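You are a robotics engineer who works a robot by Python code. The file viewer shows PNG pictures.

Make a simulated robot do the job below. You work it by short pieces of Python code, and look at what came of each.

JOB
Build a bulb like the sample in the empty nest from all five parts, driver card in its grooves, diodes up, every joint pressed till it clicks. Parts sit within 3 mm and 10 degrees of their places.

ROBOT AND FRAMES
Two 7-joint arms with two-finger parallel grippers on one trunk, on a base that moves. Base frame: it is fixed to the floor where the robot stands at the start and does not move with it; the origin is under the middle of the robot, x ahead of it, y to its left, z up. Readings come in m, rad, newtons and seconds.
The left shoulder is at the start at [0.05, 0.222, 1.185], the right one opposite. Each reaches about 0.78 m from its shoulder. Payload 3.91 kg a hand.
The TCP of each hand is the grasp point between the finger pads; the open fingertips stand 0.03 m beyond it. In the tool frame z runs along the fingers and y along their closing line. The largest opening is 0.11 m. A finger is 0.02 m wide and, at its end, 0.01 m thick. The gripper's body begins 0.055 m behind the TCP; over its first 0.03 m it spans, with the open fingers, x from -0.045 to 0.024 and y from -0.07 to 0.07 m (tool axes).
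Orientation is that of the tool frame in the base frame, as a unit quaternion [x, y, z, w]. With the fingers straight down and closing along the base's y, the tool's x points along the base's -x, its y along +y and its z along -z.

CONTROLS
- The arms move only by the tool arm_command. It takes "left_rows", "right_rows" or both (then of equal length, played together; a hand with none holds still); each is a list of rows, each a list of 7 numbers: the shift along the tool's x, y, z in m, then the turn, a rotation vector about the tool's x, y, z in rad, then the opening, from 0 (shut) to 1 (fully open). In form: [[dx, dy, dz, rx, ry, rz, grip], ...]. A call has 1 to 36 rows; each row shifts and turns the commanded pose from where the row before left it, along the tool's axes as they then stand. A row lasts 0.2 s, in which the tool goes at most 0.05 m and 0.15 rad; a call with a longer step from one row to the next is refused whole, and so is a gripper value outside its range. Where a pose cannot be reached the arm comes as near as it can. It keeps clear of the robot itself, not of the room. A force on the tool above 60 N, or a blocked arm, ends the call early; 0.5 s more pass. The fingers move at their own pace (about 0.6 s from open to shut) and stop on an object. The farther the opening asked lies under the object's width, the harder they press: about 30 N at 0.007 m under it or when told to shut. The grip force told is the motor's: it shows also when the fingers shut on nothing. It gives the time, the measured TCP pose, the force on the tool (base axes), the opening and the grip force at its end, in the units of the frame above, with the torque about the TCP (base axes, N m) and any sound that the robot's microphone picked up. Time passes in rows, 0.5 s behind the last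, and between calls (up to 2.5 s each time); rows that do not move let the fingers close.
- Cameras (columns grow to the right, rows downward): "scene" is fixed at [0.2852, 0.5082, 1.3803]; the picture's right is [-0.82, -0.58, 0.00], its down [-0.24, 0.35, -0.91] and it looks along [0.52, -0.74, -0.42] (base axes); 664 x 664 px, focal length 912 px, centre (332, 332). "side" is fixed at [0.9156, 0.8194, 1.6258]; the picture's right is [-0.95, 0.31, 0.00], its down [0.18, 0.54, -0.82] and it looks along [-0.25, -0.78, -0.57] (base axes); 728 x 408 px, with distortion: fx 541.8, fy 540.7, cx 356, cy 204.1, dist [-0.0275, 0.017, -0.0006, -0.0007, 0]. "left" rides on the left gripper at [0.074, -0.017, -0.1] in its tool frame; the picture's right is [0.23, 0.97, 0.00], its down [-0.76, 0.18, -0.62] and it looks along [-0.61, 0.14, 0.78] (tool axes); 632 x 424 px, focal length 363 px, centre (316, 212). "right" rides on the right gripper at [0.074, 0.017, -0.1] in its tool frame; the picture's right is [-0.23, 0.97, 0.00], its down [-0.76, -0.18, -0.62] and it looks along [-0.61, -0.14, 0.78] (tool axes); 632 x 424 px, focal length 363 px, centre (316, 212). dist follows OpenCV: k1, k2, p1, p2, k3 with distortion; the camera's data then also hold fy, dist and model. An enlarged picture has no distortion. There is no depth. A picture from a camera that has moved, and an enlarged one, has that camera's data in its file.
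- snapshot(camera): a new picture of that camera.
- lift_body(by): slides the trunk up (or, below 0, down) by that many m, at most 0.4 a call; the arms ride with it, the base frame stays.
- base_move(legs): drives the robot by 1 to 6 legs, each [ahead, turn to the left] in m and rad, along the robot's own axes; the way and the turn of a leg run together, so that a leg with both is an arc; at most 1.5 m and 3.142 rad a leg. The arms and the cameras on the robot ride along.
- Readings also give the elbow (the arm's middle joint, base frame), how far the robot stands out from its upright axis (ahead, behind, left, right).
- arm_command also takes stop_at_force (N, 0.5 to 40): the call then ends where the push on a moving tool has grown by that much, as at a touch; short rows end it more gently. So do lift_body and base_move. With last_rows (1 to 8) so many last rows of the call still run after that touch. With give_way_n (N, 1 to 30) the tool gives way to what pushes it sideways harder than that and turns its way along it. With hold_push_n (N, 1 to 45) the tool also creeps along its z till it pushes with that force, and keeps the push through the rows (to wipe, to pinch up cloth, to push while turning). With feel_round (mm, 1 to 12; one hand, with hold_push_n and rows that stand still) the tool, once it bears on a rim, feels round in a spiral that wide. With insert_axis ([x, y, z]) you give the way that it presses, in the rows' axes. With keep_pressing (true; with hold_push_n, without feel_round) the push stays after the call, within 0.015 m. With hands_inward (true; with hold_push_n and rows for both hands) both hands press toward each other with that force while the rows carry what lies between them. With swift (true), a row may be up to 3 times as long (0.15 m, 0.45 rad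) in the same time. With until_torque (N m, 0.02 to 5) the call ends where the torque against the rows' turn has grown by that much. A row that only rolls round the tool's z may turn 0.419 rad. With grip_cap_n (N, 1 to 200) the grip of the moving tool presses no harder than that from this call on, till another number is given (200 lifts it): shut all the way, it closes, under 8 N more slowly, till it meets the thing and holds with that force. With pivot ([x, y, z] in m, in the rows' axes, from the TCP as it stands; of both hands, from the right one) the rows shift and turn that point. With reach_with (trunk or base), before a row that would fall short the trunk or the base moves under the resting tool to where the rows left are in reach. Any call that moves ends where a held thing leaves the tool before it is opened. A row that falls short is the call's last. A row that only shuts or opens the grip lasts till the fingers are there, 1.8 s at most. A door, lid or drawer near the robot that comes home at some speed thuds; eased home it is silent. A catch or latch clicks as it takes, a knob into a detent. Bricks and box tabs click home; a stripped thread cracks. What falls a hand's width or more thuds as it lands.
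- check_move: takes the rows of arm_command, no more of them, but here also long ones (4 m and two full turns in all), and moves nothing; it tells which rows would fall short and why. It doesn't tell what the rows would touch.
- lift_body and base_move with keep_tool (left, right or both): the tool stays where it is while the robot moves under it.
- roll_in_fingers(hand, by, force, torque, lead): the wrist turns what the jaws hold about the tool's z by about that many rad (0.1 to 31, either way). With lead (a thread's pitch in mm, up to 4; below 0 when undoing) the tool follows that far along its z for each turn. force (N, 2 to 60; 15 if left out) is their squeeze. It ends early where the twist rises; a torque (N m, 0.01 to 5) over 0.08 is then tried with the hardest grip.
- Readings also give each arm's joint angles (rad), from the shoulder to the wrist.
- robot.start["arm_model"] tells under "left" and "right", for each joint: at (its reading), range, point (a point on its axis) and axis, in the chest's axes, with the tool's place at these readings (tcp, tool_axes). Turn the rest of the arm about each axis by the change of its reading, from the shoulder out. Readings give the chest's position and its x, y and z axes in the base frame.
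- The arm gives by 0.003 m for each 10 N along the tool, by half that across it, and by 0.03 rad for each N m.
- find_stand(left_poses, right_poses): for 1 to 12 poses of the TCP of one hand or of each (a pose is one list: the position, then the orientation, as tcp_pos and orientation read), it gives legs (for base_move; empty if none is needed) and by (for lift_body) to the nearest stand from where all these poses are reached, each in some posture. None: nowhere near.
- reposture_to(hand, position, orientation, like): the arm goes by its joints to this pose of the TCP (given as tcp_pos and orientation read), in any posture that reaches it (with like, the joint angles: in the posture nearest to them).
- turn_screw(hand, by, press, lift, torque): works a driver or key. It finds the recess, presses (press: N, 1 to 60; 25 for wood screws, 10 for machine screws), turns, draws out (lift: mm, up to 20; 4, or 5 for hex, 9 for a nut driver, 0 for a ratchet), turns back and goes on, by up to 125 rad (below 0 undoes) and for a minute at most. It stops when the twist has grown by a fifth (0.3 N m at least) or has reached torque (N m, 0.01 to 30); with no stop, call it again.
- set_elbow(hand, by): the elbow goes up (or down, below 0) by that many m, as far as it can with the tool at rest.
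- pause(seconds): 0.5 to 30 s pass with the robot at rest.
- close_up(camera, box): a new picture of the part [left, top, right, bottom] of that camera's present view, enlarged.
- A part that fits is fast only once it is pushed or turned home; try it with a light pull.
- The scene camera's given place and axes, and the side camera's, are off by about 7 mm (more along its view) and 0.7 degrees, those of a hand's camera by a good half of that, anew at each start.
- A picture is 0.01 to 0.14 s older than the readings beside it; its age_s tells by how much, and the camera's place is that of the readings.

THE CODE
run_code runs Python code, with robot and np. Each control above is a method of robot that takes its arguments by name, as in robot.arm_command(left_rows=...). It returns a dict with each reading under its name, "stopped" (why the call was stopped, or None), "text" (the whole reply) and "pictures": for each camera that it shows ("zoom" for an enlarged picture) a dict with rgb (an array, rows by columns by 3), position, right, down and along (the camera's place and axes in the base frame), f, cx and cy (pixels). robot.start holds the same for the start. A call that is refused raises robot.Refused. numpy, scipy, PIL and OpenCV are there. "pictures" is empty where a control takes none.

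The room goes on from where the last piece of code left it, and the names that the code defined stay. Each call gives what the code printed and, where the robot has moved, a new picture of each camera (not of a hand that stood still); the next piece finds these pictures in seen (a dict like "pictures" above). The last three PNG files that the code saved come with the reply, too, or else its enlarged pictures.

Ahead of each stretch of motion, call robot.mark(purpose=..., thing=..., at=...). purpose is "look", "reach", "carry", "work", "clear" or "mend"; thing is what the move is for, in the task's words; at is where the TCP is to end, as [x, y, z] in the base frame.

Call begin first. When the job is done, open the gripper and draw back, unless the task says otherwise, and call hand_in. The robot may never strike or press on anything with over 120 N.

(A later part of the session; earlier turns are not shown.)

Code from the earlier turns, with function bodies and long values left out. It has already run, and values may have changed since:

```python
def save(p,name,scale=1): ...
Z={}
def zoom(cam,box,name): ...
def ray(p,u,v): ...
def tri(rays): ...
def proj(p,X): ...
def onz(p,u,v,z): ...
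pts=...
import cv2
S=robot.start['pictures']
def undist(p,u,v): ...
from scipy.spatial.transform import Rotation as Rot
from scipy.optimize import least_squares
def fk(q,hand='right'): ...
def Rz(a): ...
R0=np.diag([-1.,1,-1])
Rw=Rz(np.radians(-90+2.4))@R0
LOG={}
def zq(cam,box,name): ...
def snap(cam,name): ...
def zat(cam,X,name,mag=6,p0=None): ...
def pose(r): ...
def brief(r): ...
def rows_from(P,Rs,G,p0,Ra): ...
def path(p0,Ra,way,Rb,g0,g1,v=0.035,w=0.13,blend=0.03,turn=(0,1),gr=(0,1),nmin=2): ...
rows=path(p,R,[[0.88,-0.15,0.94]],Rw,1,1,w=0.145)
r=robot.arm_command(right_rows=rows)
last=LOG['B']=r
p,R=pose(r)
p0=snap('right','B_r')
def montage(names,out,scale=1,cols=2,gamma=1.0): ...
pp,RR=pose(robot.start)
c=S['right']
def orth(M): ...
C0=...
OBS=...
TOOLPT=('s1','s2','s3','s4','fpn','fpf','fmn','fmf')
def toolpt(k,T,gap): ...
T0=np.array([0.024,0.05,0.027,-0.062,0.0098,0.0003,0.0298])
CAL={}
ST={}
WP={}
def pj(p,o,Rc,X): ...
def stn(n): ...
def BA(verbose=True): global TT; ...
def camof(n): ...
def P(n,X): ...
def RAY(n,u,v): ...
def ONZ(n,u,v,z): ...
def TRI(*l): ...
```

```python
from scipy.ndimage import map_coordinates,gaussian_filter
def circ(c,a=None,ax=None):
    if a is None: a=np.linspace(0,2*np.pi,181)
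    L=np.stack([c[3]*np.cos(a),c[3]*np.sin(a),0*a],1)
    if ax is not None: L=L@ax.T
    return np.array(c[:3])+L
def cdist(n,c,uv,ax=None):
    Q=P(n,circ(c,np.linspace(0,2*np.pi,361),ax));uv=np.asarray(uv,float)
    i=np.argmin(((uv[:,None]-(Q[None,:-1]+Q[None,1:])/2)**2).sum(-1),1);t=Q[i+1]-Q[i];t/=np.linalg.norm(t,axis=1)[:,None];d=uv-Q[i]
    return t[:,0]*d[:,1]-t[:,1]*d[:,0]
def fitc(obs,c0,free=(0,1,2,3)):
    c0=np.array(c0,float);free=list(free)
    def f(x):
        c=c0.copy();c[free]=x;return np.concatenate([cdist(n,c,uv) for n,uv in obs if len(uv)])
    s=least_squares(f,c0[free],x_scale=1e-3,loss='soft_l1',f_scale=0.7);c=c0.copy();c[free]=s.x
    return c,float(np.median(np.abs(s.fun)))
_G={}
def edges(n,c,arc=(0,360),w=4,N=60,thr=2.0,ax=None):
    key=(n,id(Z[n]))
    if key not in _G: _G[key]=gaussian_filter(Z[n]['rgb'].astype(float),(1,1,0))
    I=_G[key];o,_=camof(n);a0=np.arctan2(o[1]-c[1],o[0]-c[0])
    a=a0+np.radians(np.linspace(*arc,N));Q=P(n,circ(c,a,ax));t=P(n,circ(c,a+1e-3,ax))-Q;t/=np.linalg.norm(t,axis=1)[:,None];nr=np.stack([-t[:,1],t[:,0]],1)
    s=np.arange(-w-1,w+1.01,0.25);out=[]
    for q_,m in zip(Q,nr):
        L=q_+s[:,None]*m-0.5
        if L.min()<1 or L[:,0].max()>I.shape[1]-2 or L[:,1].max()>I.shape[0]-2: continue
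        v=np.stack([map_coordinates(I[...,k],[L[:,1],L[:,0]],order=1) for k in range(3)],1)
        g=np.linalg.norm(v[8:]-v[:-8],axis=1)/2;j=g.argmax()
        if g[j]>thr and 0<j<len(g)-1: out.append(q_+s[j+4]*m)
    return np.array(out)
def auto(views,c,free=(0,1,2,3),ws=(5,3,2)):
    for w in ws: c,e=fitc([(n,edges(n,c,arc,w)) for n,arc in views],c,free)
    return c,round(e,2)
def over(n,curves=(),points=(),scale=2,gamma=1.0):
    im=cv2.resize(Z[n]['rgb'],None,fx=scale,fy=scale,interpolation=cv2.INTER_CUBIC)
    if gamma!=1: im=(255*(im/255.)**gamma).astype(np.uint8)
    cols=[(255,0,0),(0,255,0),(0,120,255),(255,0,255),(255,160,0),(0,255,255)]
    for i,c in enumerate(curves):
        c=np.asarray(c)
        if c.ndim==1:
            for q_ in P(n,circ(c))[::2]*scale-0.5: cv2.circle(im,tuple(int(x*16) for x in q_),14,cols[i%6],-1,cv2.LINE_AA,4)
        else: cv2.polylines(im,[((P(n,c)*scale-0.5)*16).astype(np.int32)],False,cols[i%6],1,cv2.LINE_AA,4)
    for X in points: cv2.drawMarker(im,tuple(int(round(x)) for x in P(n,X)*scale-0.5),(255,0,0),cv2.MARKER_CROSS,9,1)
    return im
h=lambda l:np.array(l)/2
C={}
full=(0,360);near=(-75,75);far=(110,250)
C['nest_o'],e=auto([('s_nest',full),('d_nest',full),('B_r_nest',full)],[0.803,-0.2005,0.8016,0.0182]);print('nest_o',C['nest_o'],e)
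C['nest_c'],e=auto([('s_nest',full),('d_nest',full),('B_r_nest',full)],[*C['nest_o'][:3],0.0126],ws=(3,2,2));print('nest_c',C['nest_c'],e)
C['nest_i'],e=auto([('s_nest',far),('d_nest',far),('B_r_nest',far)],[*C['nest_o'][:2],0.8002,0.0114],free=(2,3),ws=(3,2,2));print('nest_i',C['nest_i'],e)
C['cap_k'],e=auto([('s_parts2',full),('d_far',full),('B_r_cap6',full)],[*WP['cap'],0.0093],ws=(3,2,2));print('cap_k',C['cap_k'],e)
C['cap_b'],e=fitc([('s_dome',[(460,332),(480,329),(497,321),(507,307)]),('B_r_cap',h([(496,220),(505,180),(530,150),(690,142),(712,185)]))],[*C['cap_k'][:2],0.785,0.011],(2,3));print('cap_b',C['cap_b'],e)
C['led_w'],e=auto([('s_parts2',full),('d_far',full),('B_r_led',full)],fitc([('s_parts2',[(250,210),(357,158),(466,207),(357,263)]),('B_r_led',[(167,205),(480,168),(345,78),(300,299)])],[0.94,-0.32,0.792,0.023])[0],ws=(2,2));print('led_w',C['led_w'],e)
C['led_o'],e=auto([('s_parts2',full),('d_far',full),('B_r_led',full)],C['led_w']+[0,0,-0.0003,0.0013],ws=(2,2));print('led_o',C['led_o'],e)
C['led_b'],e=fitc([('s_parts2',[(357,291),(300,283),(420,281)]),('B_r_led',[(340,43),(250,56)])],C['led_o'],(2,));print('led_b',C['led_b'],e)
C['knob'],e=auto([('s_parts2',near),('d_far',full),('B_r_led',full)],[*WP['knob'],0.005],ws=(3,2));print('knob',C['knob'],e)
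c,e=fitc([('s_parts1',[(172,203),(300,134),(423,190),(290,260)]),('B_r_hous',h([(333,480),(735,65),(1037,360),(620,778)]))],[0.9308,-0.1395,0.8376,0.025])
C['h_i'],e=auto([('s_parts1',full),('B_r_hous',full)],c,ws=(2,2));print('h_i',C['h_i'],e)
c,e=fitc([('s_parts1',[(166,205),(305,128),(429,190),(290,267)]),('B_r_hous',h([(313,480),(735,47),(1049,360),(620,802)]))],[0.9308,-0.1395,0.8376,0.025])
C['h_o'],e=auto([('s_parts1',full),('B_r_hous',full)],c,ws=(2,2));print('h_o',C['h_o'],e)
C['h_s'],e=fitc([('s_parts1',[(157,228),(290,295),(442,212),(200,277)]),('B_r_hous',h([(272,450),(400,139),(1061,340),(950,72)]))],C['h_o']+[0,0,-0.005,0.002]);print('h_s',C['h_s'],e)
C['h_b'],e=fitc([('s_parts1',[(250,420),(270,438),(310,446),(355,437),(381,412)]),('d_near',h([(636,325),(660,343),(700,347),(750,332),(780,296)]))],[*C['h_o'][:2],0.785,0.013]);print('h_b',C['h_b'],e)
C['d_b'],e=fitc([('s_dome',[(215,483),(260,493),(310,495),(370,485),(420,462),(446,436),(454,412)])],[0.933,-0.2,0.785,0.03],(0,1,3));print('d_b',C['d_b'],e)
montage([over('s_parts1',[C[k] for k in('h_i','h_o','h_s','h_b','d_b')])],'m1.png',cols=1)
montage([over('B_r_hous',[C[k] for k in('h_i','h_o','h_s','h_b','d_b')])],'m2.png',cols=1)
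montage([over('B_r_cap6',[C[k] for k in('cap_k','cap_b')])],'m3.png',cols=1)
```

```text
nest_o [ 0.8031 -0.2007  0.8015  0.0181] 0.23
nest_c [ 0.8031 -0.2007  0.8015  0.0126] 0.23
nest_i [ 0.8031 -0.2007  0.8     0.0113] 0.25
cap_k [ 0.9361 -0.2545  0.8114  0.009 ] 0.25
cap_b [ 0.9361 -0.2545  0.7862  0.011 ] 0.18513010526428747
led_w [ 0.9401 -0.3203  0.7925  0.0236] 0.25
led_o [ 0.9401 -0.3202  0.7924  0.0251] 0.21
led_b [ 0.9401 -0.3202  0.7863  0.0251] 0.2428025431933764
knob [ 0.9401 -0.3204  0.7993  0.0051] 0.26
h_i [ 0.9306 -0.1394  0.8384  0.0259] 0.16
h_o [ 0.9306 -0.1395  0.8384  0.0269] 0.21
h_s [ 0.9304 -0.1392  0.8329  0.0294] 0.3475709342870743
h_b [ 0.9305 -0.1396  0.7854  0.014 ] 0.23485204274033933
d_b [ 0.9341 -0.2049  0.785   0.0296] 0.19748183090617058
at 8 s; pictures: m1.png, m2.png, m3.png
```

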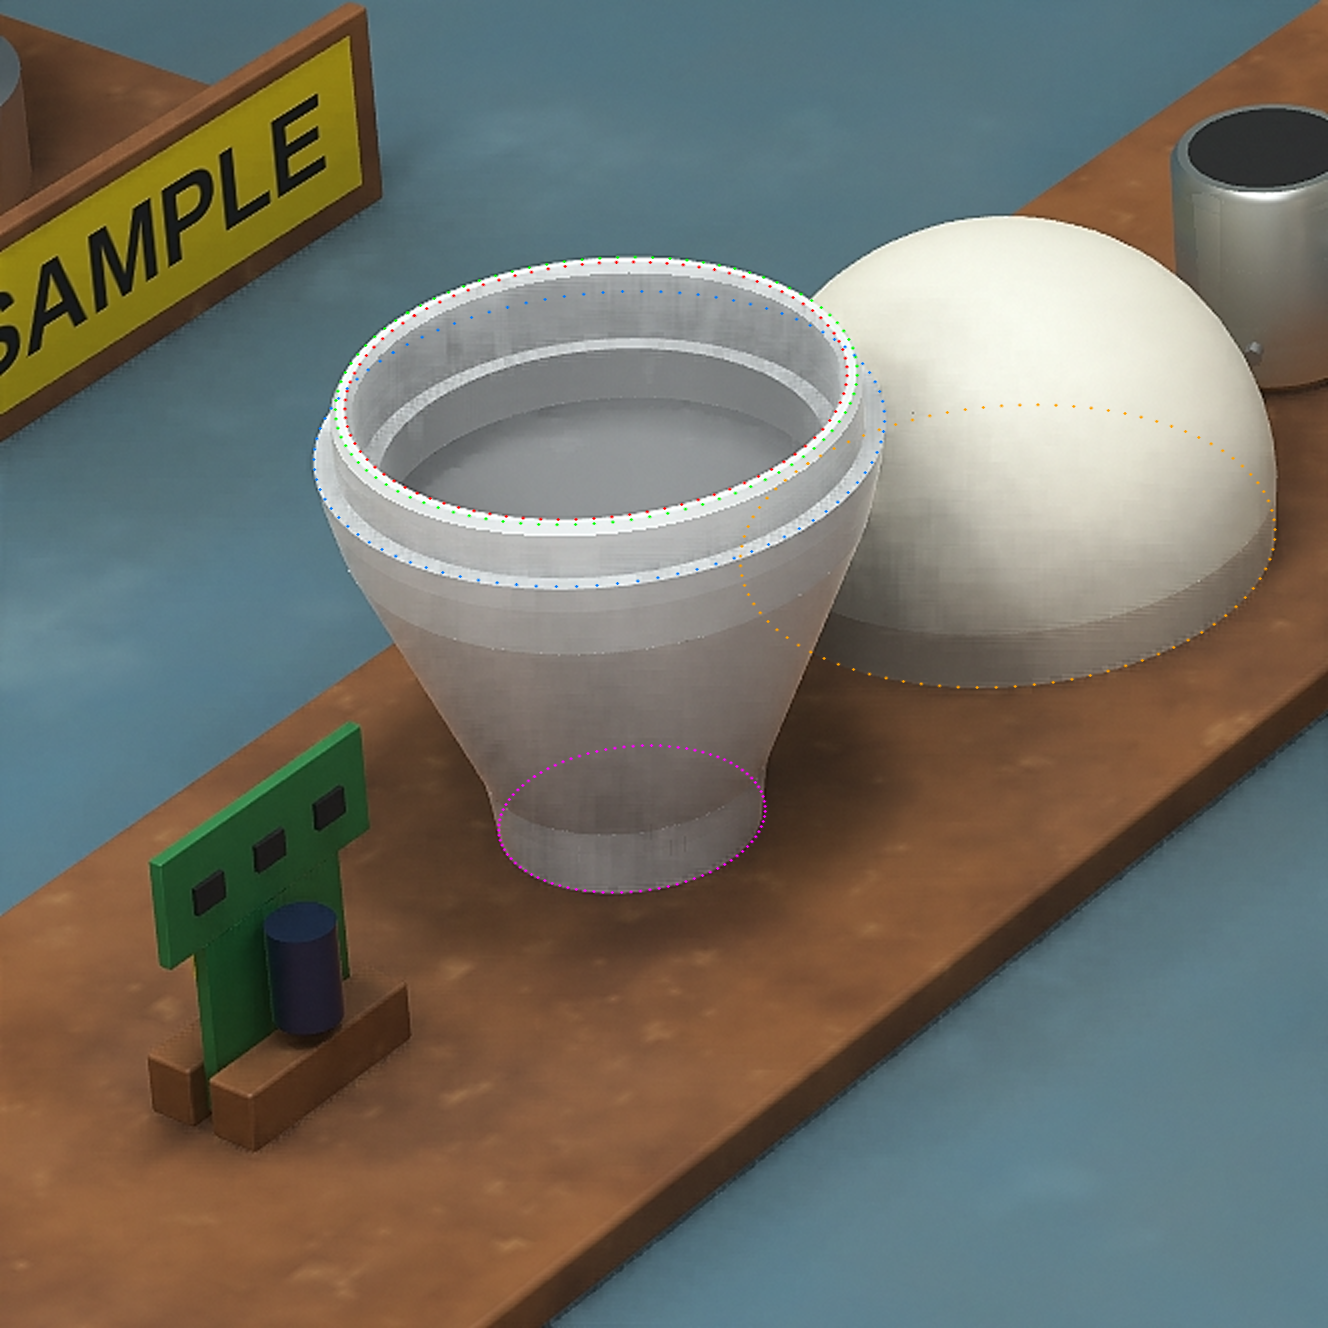

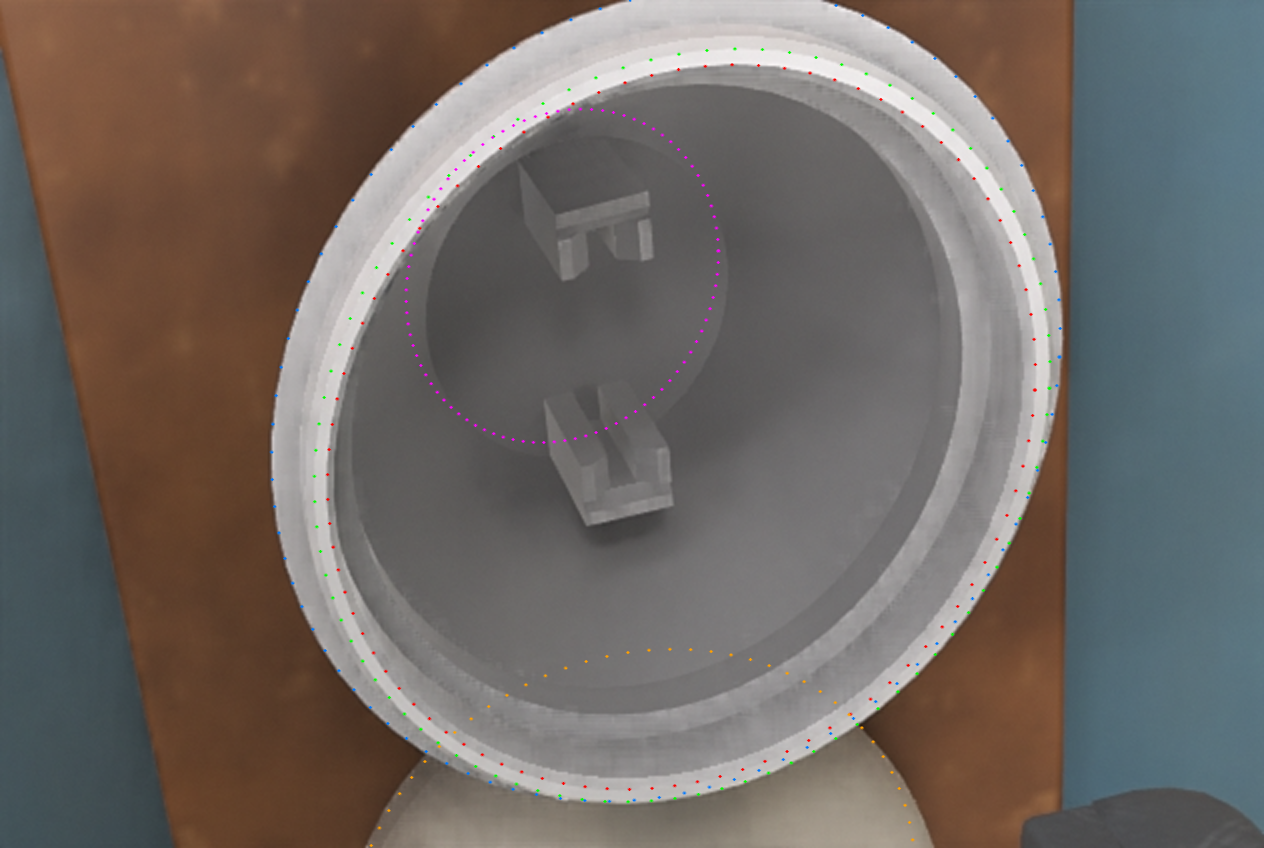

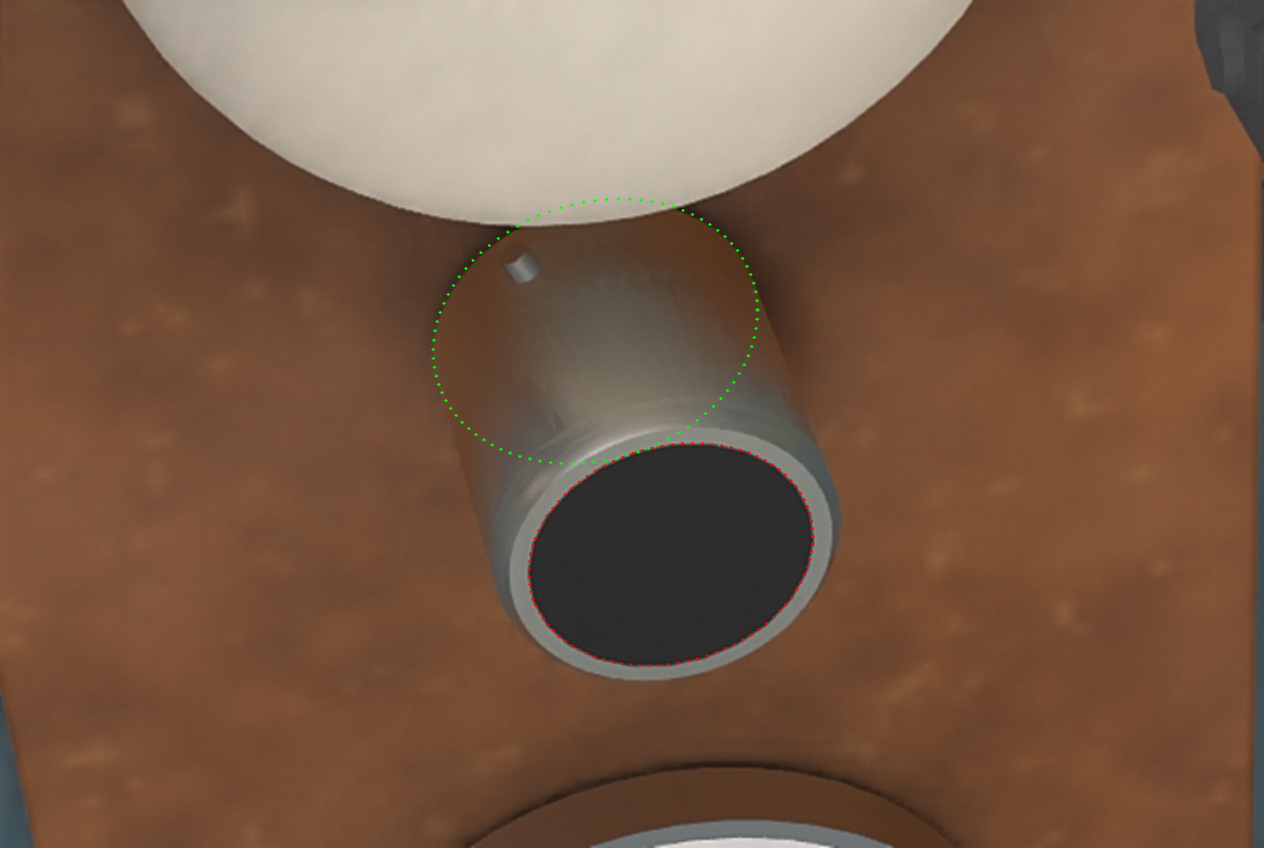

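```python
x,e=TRI(('B_r_cap6',514/2,253/2),('s_parts1',1252/2,352/2));d=x-C['cap_k'][:3];print('pin',x,e,np.hypot(*d[:2]),np.degrees(np.arctan2(d[1],d[0])))
sl=[ONZ('B_r_nest',u/2,v/2,0.8015) for u,v in[(519,357),(544,350),(626,600),(651,594)]]
d=(sl[0]+sl[1]-sl[2]-sl[3]);print('slot',np.degrees(np.arctan2(d[1],d[0])),np.linalg.norm(sl[0]-sl[1]),np.linalg.norm(sl[2]-sl[3]))
c,e=fitc([('s_sample',[(214,430),(228,456),(290,466),(345,452),(370,425)]),('d_sample',[(305,265),(322,285),(375,280),(392,253)])],[1.07,-0.19,0.8015,0.0181],(0,1,2));print('sample ring',c,e);C['sr']=c
C['sb'],e=fitc([('s_sample',[(240,424),(285,432),(330,420)])],[*c[:2],0.807,0.014],(2,));print('housing bottom',C['sb'],e)
C['ss'],e=fitc([('s_sample',[(170,271),(245,282),(330,268),(380,245)])],[*c[:2],0.855,0.0295],(2,));print('seam',C['ss'],e)
def sph(obs,x0):
    def f(x): return [1000*(np.linalg.norm(np.cross(x[:3]-RAY(n,u,v)[0],RAY(n,u,v)[1]))-x[3]) for n,l in obs for u,v in l]
    s=least_squares(f,x0,x_scale=1e-3);return s.x,s.fun
print(sph([('s_sample',[(131,195),(265,64),(399,195),(170,104),(360,104)]),('d_sample',[(240,155),(318,83),(392,155)])],[*c[:2],0.865,0.03]))
print(sph([('s_dome',[(310,238),(454,375),(205,280),(410,278)]),('B_r_cap6',h([(125,2),(530,226),(970,2)])),('d_far',h([(770,406),(611,560)]))],[0.934,-0.205,0.795,0.03]))
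zat('side',c[:3],'B_d_sample',6);zat('scene',c[:3],'B_s_sample',12)
montage([over('B_d_sample',[],scale=3,gamma=0.7)[300:950,750:1450],over('B_s_sample',[],scale=1,gamma=0.7)],'m1.png')
```

```text
pin [ 0.9299 -0.2427  0.7923] [0.19 0.19] 0.013339451241695064 117.4287803177285
slot 92.15991192365875 0.0032788407165502934 0.0034947927076558996
sample ring [ 1.0926 -0.1861  0.8018  0.0181] 0.472621145668833
housing bottom [ 1.0926 -0.1861  0.8087  0.014 ] 0.34004474325404827
seam [ 1.0926 -0.1861  0.8558  0.0295] 0.4260935740072651
(array([ 1.0928, -0.1862,  0.8626,  0.0301]), array([-0.112 ,  0.1872, -0.0278, -0.0642, -0.1673,  0.0988, -0.0193,  0.1047]))
(array([ 0.9335, -0.2045,  0.7929,  0.0297]), array([-0.0474, -0.0431,  0.0022,  0.0826,  0.0272, -0.04  ,  0.0421, -0.0144, -0.0092]))
at 8 s; pictures: m1.png
```

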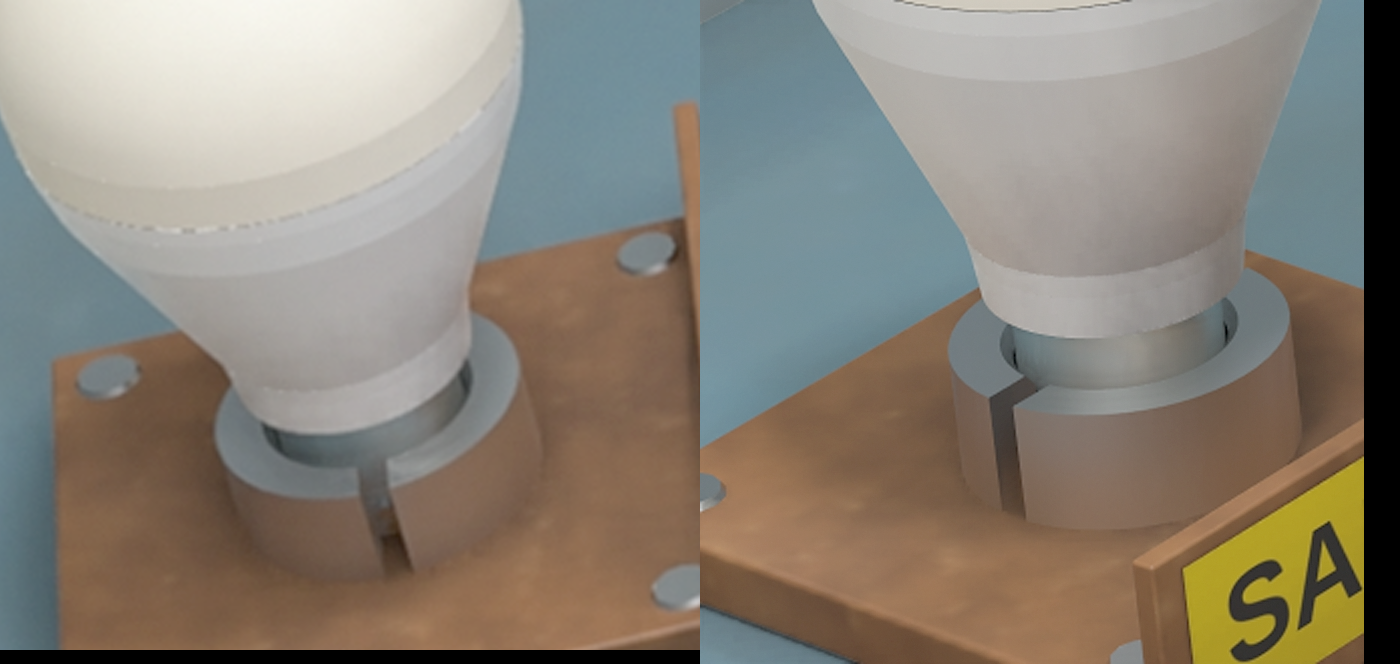

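```python
def RY(deg): return Rz(np.radians(deg))@R0
def go(rows,name,**kw):
    global last
    r=robot.arm_command(right_rows=rows,**kw);last=LOG[name]=r;brief(r);return r
cp,cR=ST['B']
tgt=np.array([0.9361,-0.2545,0.8318])
rows=path(cp,cR,[tgt+[0,0,0.055],tgt],RY(-70),1,0.4,v=0.025,turn=(0,0.7),gr=(0,0.6))
robot.mark(purpose='reach',thing='bulb cap',at=tgt.tolist())
r=go(rows,'C')
p0=snap('right','C_r');p,R=pose(r)
zat('right',C['cap_k'][:3]-[0,0,0.008],'C_r_cap',3,p0);zat('right',C['knob'][:3]-[0,0.01,0.008],'C_r_led',2.6,p0)
zat('scene',p+R@[0.024,0,-0.06],'C_s_body',6);zat('scene',p+R@[0,0,0.03],'C_s_tip',6);zat('side',p+R@[0,0,-0.015],'C_d_f',6)
def tp(n): 
    a,b=ST[stn(n)] if stn(n) in ST else pose(LOG[stn(n)])
    return [a+b@toolpt(k,TT,LOG[stn(n)]['right_finger_gap']) for k in TOOLPT]
montage([over(n,[C['cap_k'],C['led_w']],tp(n)+list(WP.values()),1,0.8) for n in['C_r_cap','C_r_led','C_s_body','C_s_tip']],'m1.png')
```

```text
tcp [ 0.9365 -0.2567  0.8327] yaw,ry,rx [-69.89   0.13  -0.19] F [0.3, 0.2, -0.2] T [-0.04, 0.0, 0.02] gap 0.0441 grip 0.1 elbow [0.6858, -0.2733, 1.167] q [0.026, 1.89, -0.714, 1.374, -1.049, 1.014, -1.782] chest [0.3419, 0.1093, 1.0842] stopped None
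   > time_s: 10.6
   > right joints allow a turn about the tool's z of: [5.76, -1.222]
at 11 s; pictures: scene, right, side, m1.png
```

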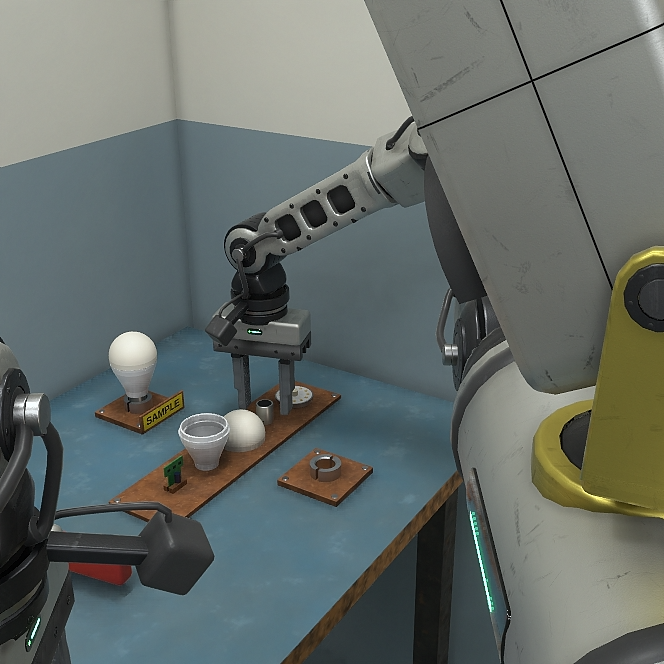

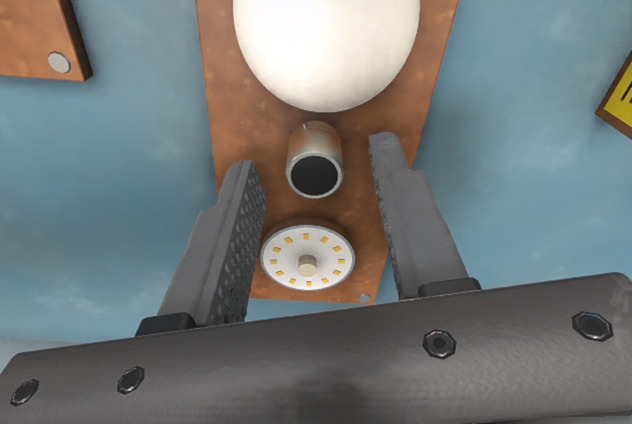

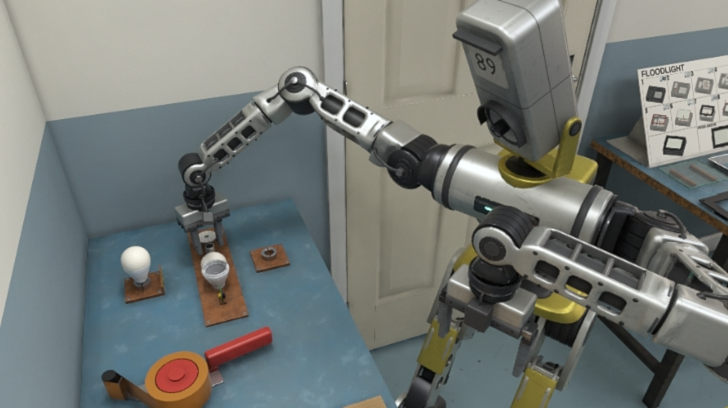

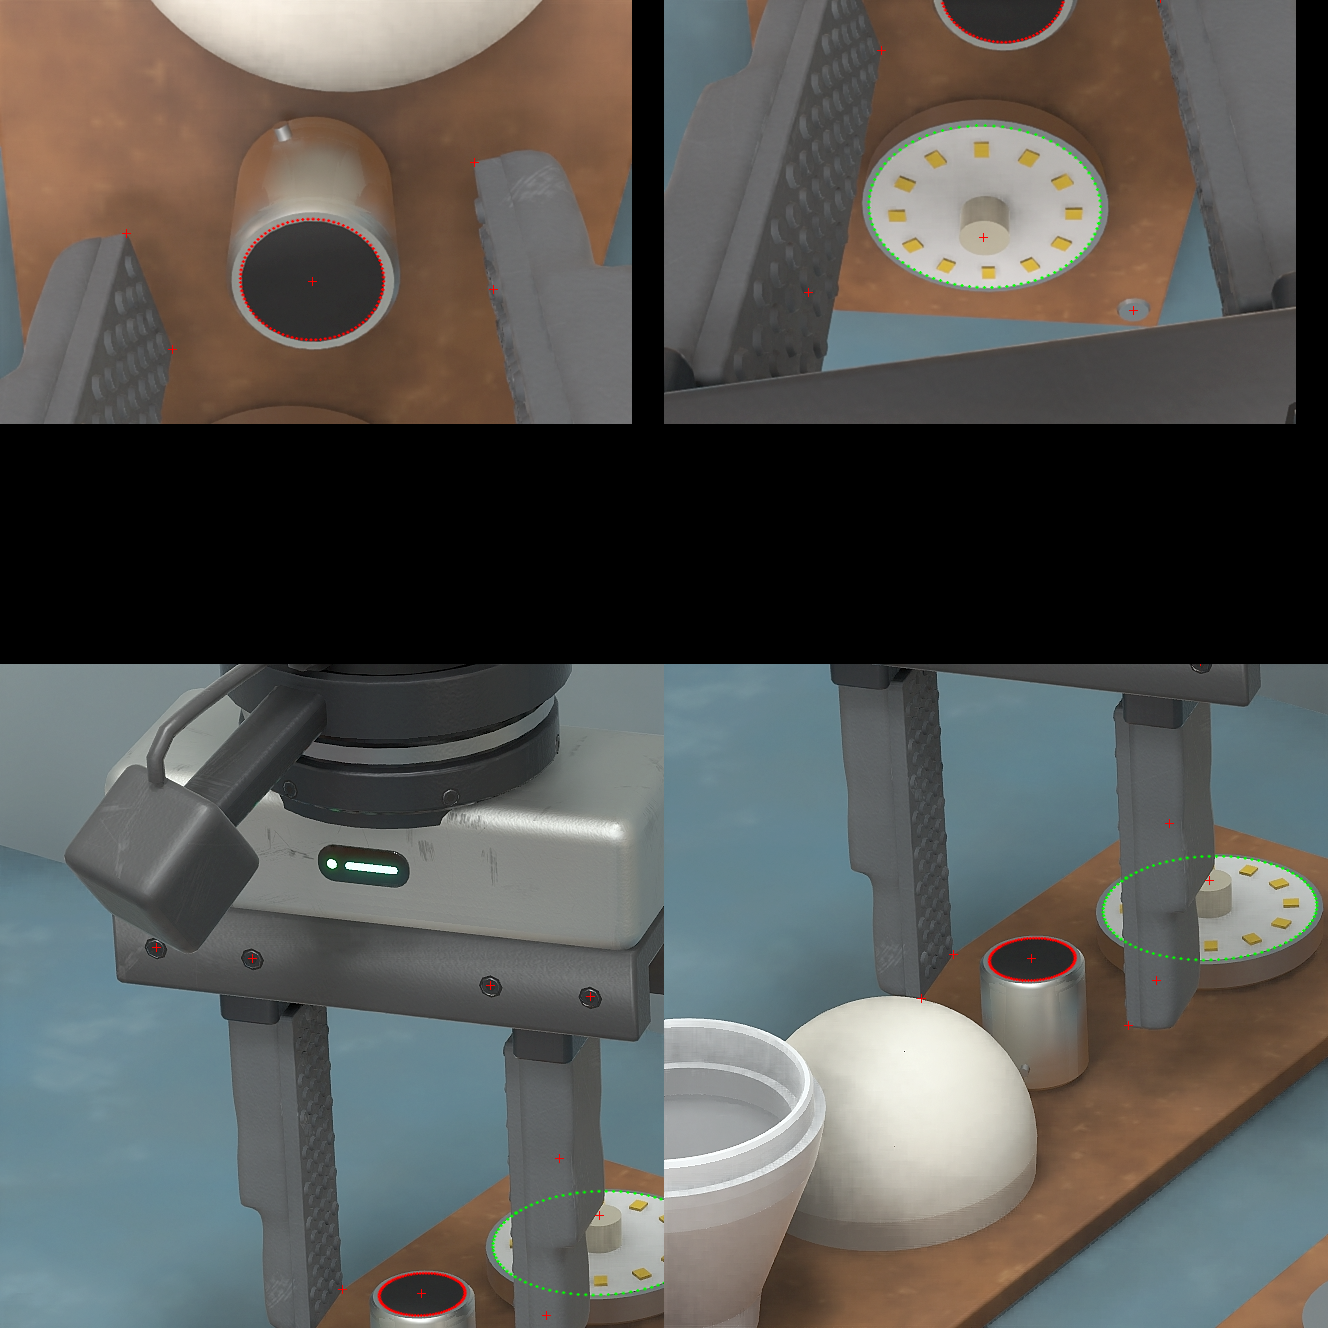

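```python
def gimg(n):
    key=(n,id(Z[n]))
    if key not in _G: _G[key]=gaussian_filter(Z[n]['rgb'].astype(float),(1,1,0))
    return _G[key]
def samp(I,L): return np.stack([map_coordinates(I[...,k],[L[...,1]-0.5,L[...,0]-0.5],order=1,mode='nearest') for k in range(3)],-1)
def spot(n,c,ax=None,w=8,dark=False):
    I=gimg(n);a=np.linspace(0,2*np.pi,40,endpoint=False);Q=P(n,circ(c,a,ax));q0=P(n,c[:3])
    if Q.min()<3 or Q[:,0].max()>I.shape[1]-3 or Q[:,1].max()>I.shape[0]-3: return None,0
    nr=Q-q0;nr/=np.linalg.norm(nr,axis=1)[:,None];best=np.zeros(2)
    for ww,st in((w,1.0),(1,0.2)):
        g=np.arange(-ww,ww+1e-6,st);D=best+np.stack(np.meshgrid(g,g),-1).reshape(-1,2)
        d=samp(I,Q[None]+1.2*nr[None]+D[:,None])-samp(I,Q[None]-1.2*nr[None]+D[:,None])
        sc=np.clip(d.mean(-1),-25,25).mean(-1) if dark else np.sqrt(np.linalg.norm(d,axis=-1)).mean(-1)**2
        best=D[sc.argmax()]
    return q0+best,sc.max()
AXB=np.array([[0,0,1],[1,0,0],[0,1,0.]])
def find_body(n,which=('s1','s2','s3','s4'),thr=7):
    a,b=pose(LOG[stn(n)]);out=[]
    for k in which:
        X=a+b@toolpt(k,TT,0);q_,sc=spot(n,np.r_[X,0.0021],b@AXB,w=9 if Z[n]['cam']=='scene' else 5,dark=True)
        if sc>thr: out.append((n,k,q_[0],q_[1],0.7))
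        if q_ is not None: print('  ',n,k,np.round(q_-P(n,X),1),round(sc,1))
    return out
def find_w(n,which,thr=10,w=8):
    out=[]
    for k in which:
        q_,sc=spot(n,np.r_[WP[k],{'cap':0.009,'knob':0.005}.get(k,0.0032)],w=w)
        if sc>thr: out.append((n,k,q_[0],q_[1],0.8))
        if q_ is not None: print('  ',n,k,np.round(q_-P(n,WP[k]),1),round(sc,1))
    return out
zat('right',WP['n_farL'],'C_r_n',3,p0)
oc=find_body('C_s_body')+find_body('C_d_f')+find_w('C_r_cap',['cap'])+find_w('C_r_led',['knob','t_farL'])+find_w('C_r_n',['n_farL'])
OBS+=oc
BA()
zat('right',[0.9299,-0.2427,0.795],'C_r_pin',6,p0)
def pinlines(c,z,ang):
    u=np.array([np.cos(np.radians(ang)),np.sin(np.radians(ang)),0]);v=np.array([-u[1],u[0],0]);o=np.array([c[0],c[1],z])
    return np.array([o+u*0.011+v*0.001,o+u*0.0133+v*0.001,o+u*0.0133-v*0.001,o+u*0.011-v*0.001])
montage([over('C_r_pin',[pinlines(WP['cap'],WP['cap'][2]-0.0195,117.4)])],'m1.png',cols=1)
```

```text
C_s_body s1 [ 0.8 -0.8] 16.8
   C_s_body s2 [ 0.8 -0.8] 18.0
   C_s_body s3 [-0.2 -1.4] 14.7
   C_s_body s4 [0.6 3. ] 13.5
   C_d_f s1 [0.6 0.2] 19.7
   C_d_f s2 [1.  0.2] 19.9
   C_d_f s3 [ 0.4 -0.8] 17.6
   C_d_f s4 [0.4 0. ] 19.1
   C_r_cap cap [0.2 2.2] 113.2
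   C_r_led knob [1. 1.] 33.7
   C_r_led t_farL [0.6 1.4] 24.6
   C_r_n n_farL [5.  7.6] 21.4
chi2 58.634431522383714 n 105
[[-0.0025  0.0014 -0.0014  0.0007 -0.0075  0.0062]
 [-0.0021 -0.0009  0.0029  0.0066 -0.0019 -0.0023]
 [ 0.0005  0.0018  0.0057  0.0008 -0.0063 -0.0032]]
T [ 0.0231  0.046   0.0253 -0.0644  0.0097  0.0008  0.0297]
A [0.7455 0.097  0.9512] [ 0.0001 -0.0003  0.0002 -0.     -0.001   0.0005]
B [ 0.8791 -0.1493  0.9395] [ 0.0001 -0.0008  0.0005  0.0007  0.0011  0.0001]
C [ 0.9363 -0.2566  0.8328] [-0.0002  0.0001  0.0001  0.0013 -0.0001 -0.0003]
cap [ 0.9361 -0.2544  0.8118]
knob [ 0.9401 -0.3202  0.7995]
n_farL [ 0.8377 -0.2324  0.788 ]
n_farR [ 0.7717 -0.2354  0.7881]
n_nearL [ 0.8346 -0.1663  0.788 ]
n_nearR [ 0.7685 -0.1695  0.788 ]
t_farL [ 0.9789 -0.3553  0.7864]
t_farR [ 0.903  -0.3589  0.7863]
t_nearL [ 0.9632 -0.0294  0.7863]
t_nearR [ 0.8872 -0.0331  0.7863]
  big ('C_s_body', 's3', np.float64(252.7966806765882), np.float64(293.27887463227046), 0.7) [0.2714 2.069 ]
  big ('C_s_body', 's4', np.float64(157.22198621529682), np.float64(286.8310134174101), 0.7) [-0.8419 -4.2356]
at 11 s; pictures: m1.png
```

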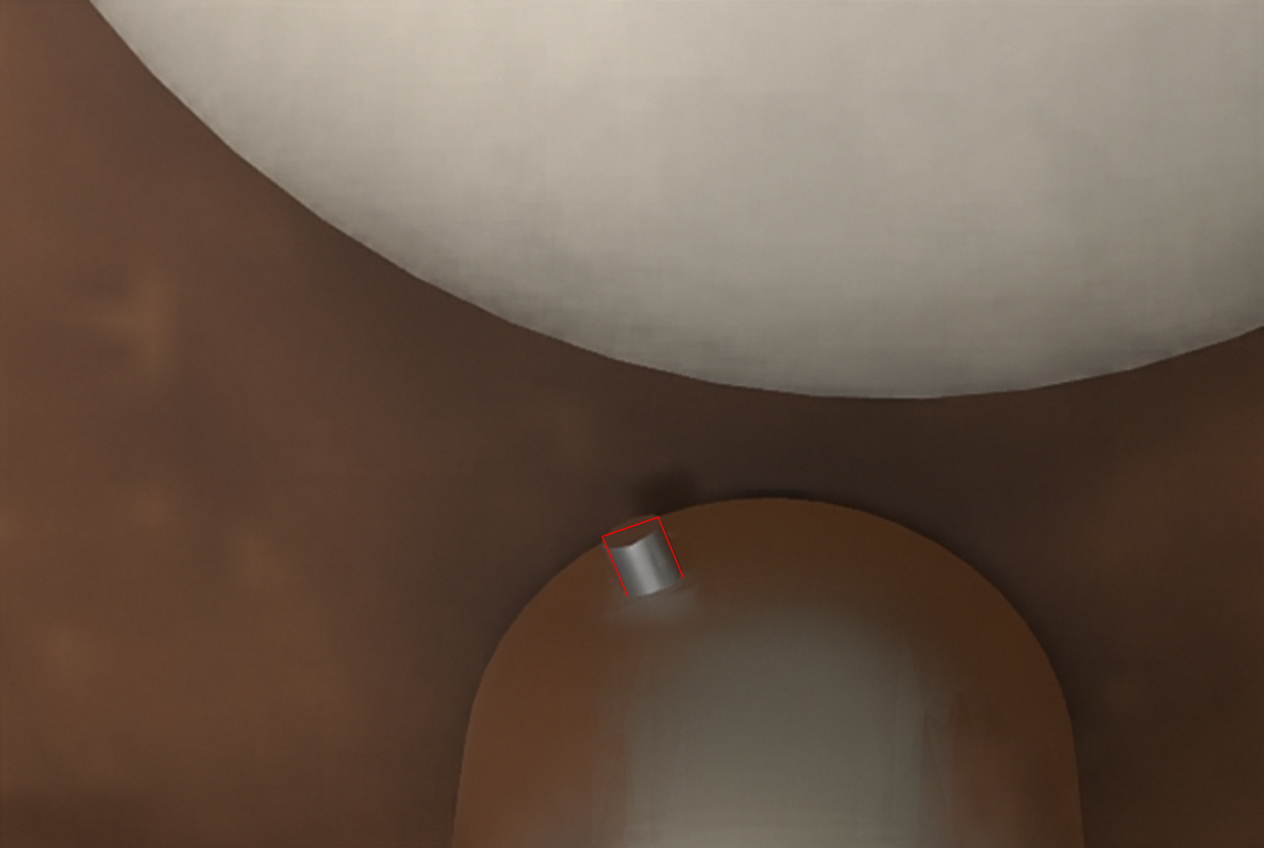

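```python
OBS[:]=[o for o in OBS if not(o[0]=='C_s_body' and o[1]=='s4')];BA(False)
cp,cR=ST['C'];tgt=np.array([*WP['cap'][:2],0.8320])
d=cR.T@(tgt-cp);print(d)
robot.mark(purpose='reach',thing='bulb cap',at=tgt.tolist())
r=go([[*map(float,d),0,0,0,0.3],[0,0,0,0,0,0,0.0],[0,0,0,0,0,0,0.0]],'D',grip_cap_n=20)
def shots(s,X=None,mag=3):
    p,R=pose(LOG[s]);p0=snap('right',s+'_r')
    if X is None: X=p+R@[0,0,0.03]
    zat('right',X,s+'_r_z',mag,p0);zat('scene',p+R@[0.024,0,-0.06],s+'_s_body',6);zat('scene',X,s+'_s_tip',6);zat('side',p+R@[0,0,-0.015],s+'_d_f',6)
    return p0
def locate(s,obs,v=True):
    p_,R_=pose(LOG[s])
    def un(x): return p_+x[:3],Rot.from_rotvec(x[3:]).as_matrix()@R_
    def res(x):
        ST[s]=un(x);a,b=ST[s];out=list(x/np.repeat([.0007,.002],3))
        for n,k,u,v_,sg in obs: out+=list((P(n,a+b@toolpt(k,TT,LOG[s]['right_finger_gap']) if k in TOOLPT else WP[k])-[u,v_])/sg)
        return np.array(out)
    f=least_squares(res,np.zeros(6),x_scale=1e-3,loss='cauchy',f_scale=1.5);ST[s]=un(f.x)
    if v: print(s,'pose',ST[s][0],'yaw,ry,rx',np.round(Rot.from_matrix(ST[s][1]@R0.T).as_euler('zyx',degrees=True),2),'corr mm',np.round(f.x*1000,2),'res',np.round(np.linalg.norm(f.fun[6:].reshape(-1,2),axis=1),1))
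    return ST[s]
p0=shots('D');zat('right',WP['n_farL'],'D_r_n',3,p0);zat('right',WP['knob'],'D_r_k',3,p0)
locate('D',find_body('D_s_body',('s1','s2','s3'))+find_body('D_d_f')+find_w('D_r_n',['n_farL'],w=14)+find_w('D_r_k',['knob','t_farL'],w=12))
ck=np.r_[WP['cap'],0.009]
montage([over(n,[ck,pinlines(ck,ck[2]-0.0195,117.4),ck+[0,0,-0.0252,0.002]],tp(n),1,0.8) for n in['D_r_z','D_s_tip']],'m1.png')
```

```text
[0.0019 0.0005 0.0009]
tcp [ 0.9371 -0.2532  0.833 ] yaw,ry,rx [-69.8   -0.06  -0.32] F [-0.1, 0.0, -0.9] T [0.0, -0.01, 0.02] gap 0.0202 grip 17.9 elbow [0.6858, -0.2733, 1.167] q [0.023, 1.888, -0.705, 1.374, -1.056, 1.018, -1.777] chest [0.3419, 0.1093, 1.0842] stopped None
   > time_s: 12.1
   > right joints allow a turn about the tool's z of: [5.76, -1.222]
   D_s_body s1 [ 4.2 -2. ] 16.1
   D_s_body s2 [ 5.  -2.8] 17.5
   D_s_body s3 [ 5.6 -2.6] 16.1
   D_d_f s1 [-1.6 -1. ] 20.3
   D_d_f s2 [-1.8 -1.2] 20.7
   D_d_f s3 [-1.8 -1.8] 17.0
   D_d_f s4 [-2. -2.] 19.1
   D_r_n n_farL [ -9.6 -11. ] 19.1
   D_r_k knob [-0.8 -4.6] 32.7
   D_r_k t_farL [-8.8  5.4] 12.8
D pose [ 0.9375 -0.255   0.8326] yaw,ry,rx [-69.91  -0.08  -0.17] corr mm [ 0.42 -1.79 -0.43  2.55 -0.37 -1.99] res [ 0.1  1.3  1.1  0.8  0.8  0.6  0.8  0.6  0.6 15.8]
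at 12 s; pictures: scene, right, side, m1.png
```

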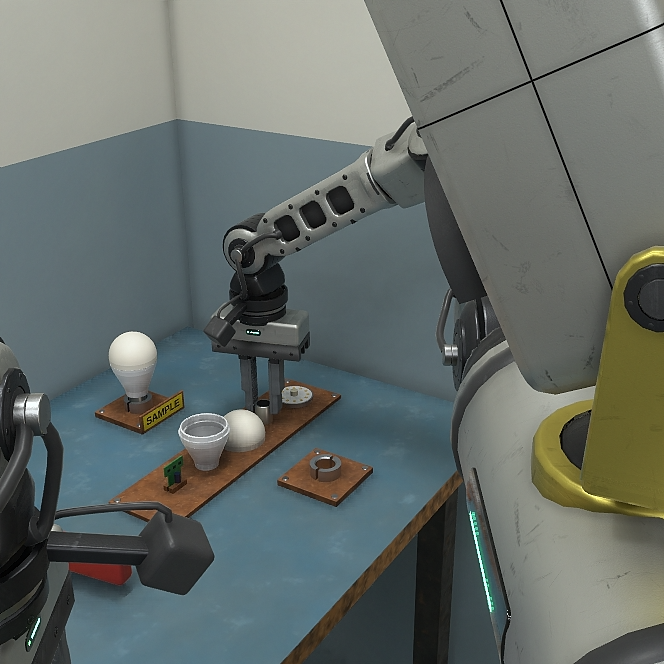

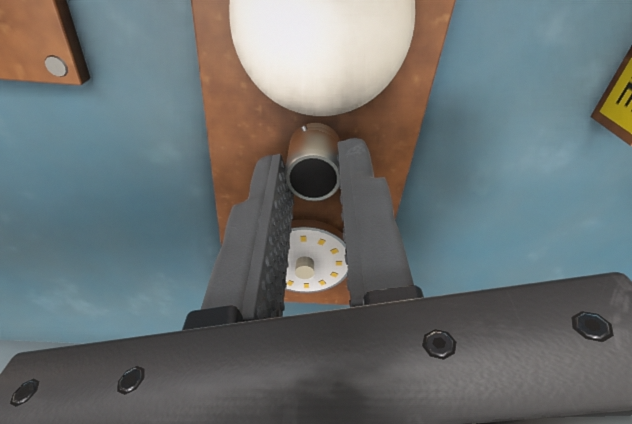

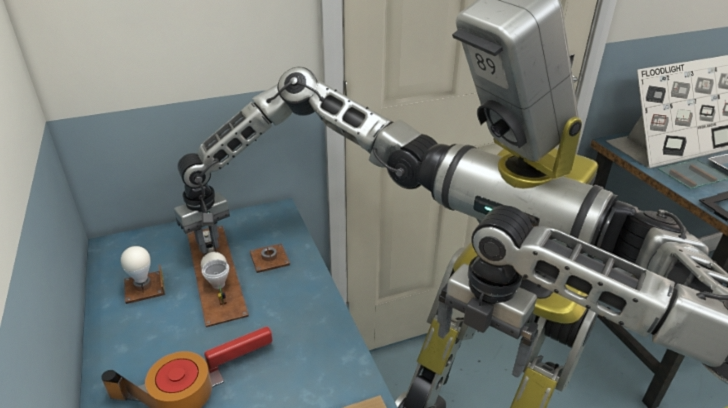

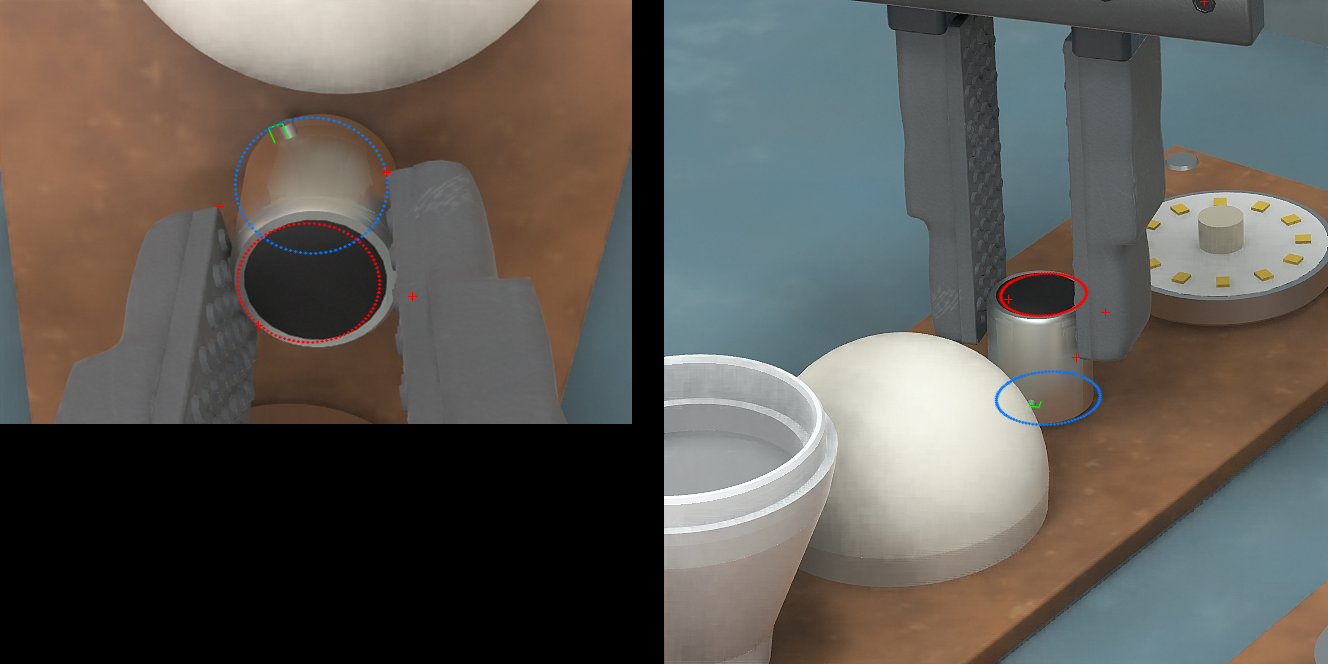

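```python
cp,cR=ST['D']
c,e=auto([('D_r_z',full),('D_s_tip',(170,370))],ck+[0.001,0.0005,0,0],free=(0,1,2),ws=(4,3,2));print(c,e)
capT=cR.T@(c[:3]-cp);print('cap top in tool',capT)
x=ONZ('D_r_z',288,130,c[2]-0.0195);pinA=np.degrees(np.arctan2(x[1]-c[1],x[0]-c[0]));print('pin',pinA,np.hypot(*(x-c[:3])[:2]))
C['nest_o'],e=auto([('s_nest',full),('d_nest',full),('B_r_nest',full)],C['nest_o']);N=C['nest_o'][:3].copy();print(N)
Rb=RY(-69.91+92.7-pinA)
tgt=N+[0,0,0.026+0.003]-Rb@capT
rows=path(cp,cR,[cp+[0,0,0.05],tgt+[0,0,0.028],tgt],Rb,0,0,v=0.025,turn=(0.15,0.85))
robot.mark(purpose='carry',thing='bulb cap',at=(tgt-[0,0,0.017]).tolist())
r=go(rows,'E');print('aim',tgt)
NS=['n_farL','n_farR','n_nearL','n_nearR']
def nestloc(s,X=None,mag=3,body=('s1','s2','s3','s4'),ns=NS):
    p0=shots(s,X,mag);obs=find_body(s+'_s_body',body)+find_body(s+'_d_f',('s1','s2','s4'))
    for k in ns:
        u,v=proj(p0,WP[k])
        if 15<u<617 and 15<v<300: zat('right',WP[k],s+'_r_'+k,3,p0);obs+=find_w(s+'_r_'+k,[k],w=14,thr=15)
    return locate(s,obs)
cp,cR=nestloc('E',N+[0,0,0.01])
ck=np.r_[cp+cR@capT,0.009];print('cap top',ck,'off mm',(ck[:3]-N)*1000)
montage([over(n,[ck,pinlines(ck,ck[2]-0.0195,92.7),ck+[0,0,-0.0252,0.002],C['nest_o']],[],1,0.8) for n in['E_r_z','E_s_tip']],'m1.png')
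```

```text
[ 0.937  -0.254   0.8117  0.009 ] 0.28
cap top in tool [ 0.0012 -0.0001  0.0209]
pin 115.69087615183567 0.012040469118265295
[ 0.8031 -0.2011  0.8014]
tcp [ 0.803 -0.202  0.851] yaw,ry,rx [-92.84   0.16   0.  ] F [0.4, 0.0, -1.2] T [-0.01, -0.02, 0.02] gap 0.0202 grip 17.3 elbow [0.6357, -0.24, 1.275] q [0.106, 2.311, -1.038, 2.065, -0.972, 0.6, -1.203] chest [0.3418, 0.1093, 1.0846] stopped None
   > time_s: 14.8
   > right joints allow a turn about the tool's z of: [5.061, -1.92]
aim [ 0.8031 -0.2023  0.8513]
   E_s_body s1 [ 2.4 -3.6] 15.3
   E_s_body s2 [ 2.2 -4. ] 14.2
   E_s_body s3 [ 3.  -4.2] 11.9
   E_s_body s4 [ 2.4 -4.4] 14.9
   E_d_f s1 [ 0.4 -0.6] 20.0
   E_d_f s2 [ 0.4 -1. ] 18.6
   E_d_f s4 [ 0.4 -1.8] 17.7
   E_r_n_farL n_farL [ 0.4 -3.2] 32.5
   E_r_n_farR n_farR [ 5.2 -3.6] 6.3
   E_r_n_nearL n_nearL [ 0.6 -8.8] 46.5
   E_r_n_nearR n_nearR [ 0.2 -3.2] 30.9
E pose [ 0.8028 -0.2024  0.8516] yaw,ry,rx [-92.88   0.12   0.07] corr mm [-0.2  -0.37  0.6   1.19 -0.68 -0.81] res [0.  0.6 1.  0.8 2.  1.5 0.7 0.6 6.1 1. ]
cap top [ 0.8027 -0.2011  0.8307  0.009 ] off mm [-0.3818 -0.0643 29.3254]
at 15 s; pictures: scene, right, side, m1.png
```

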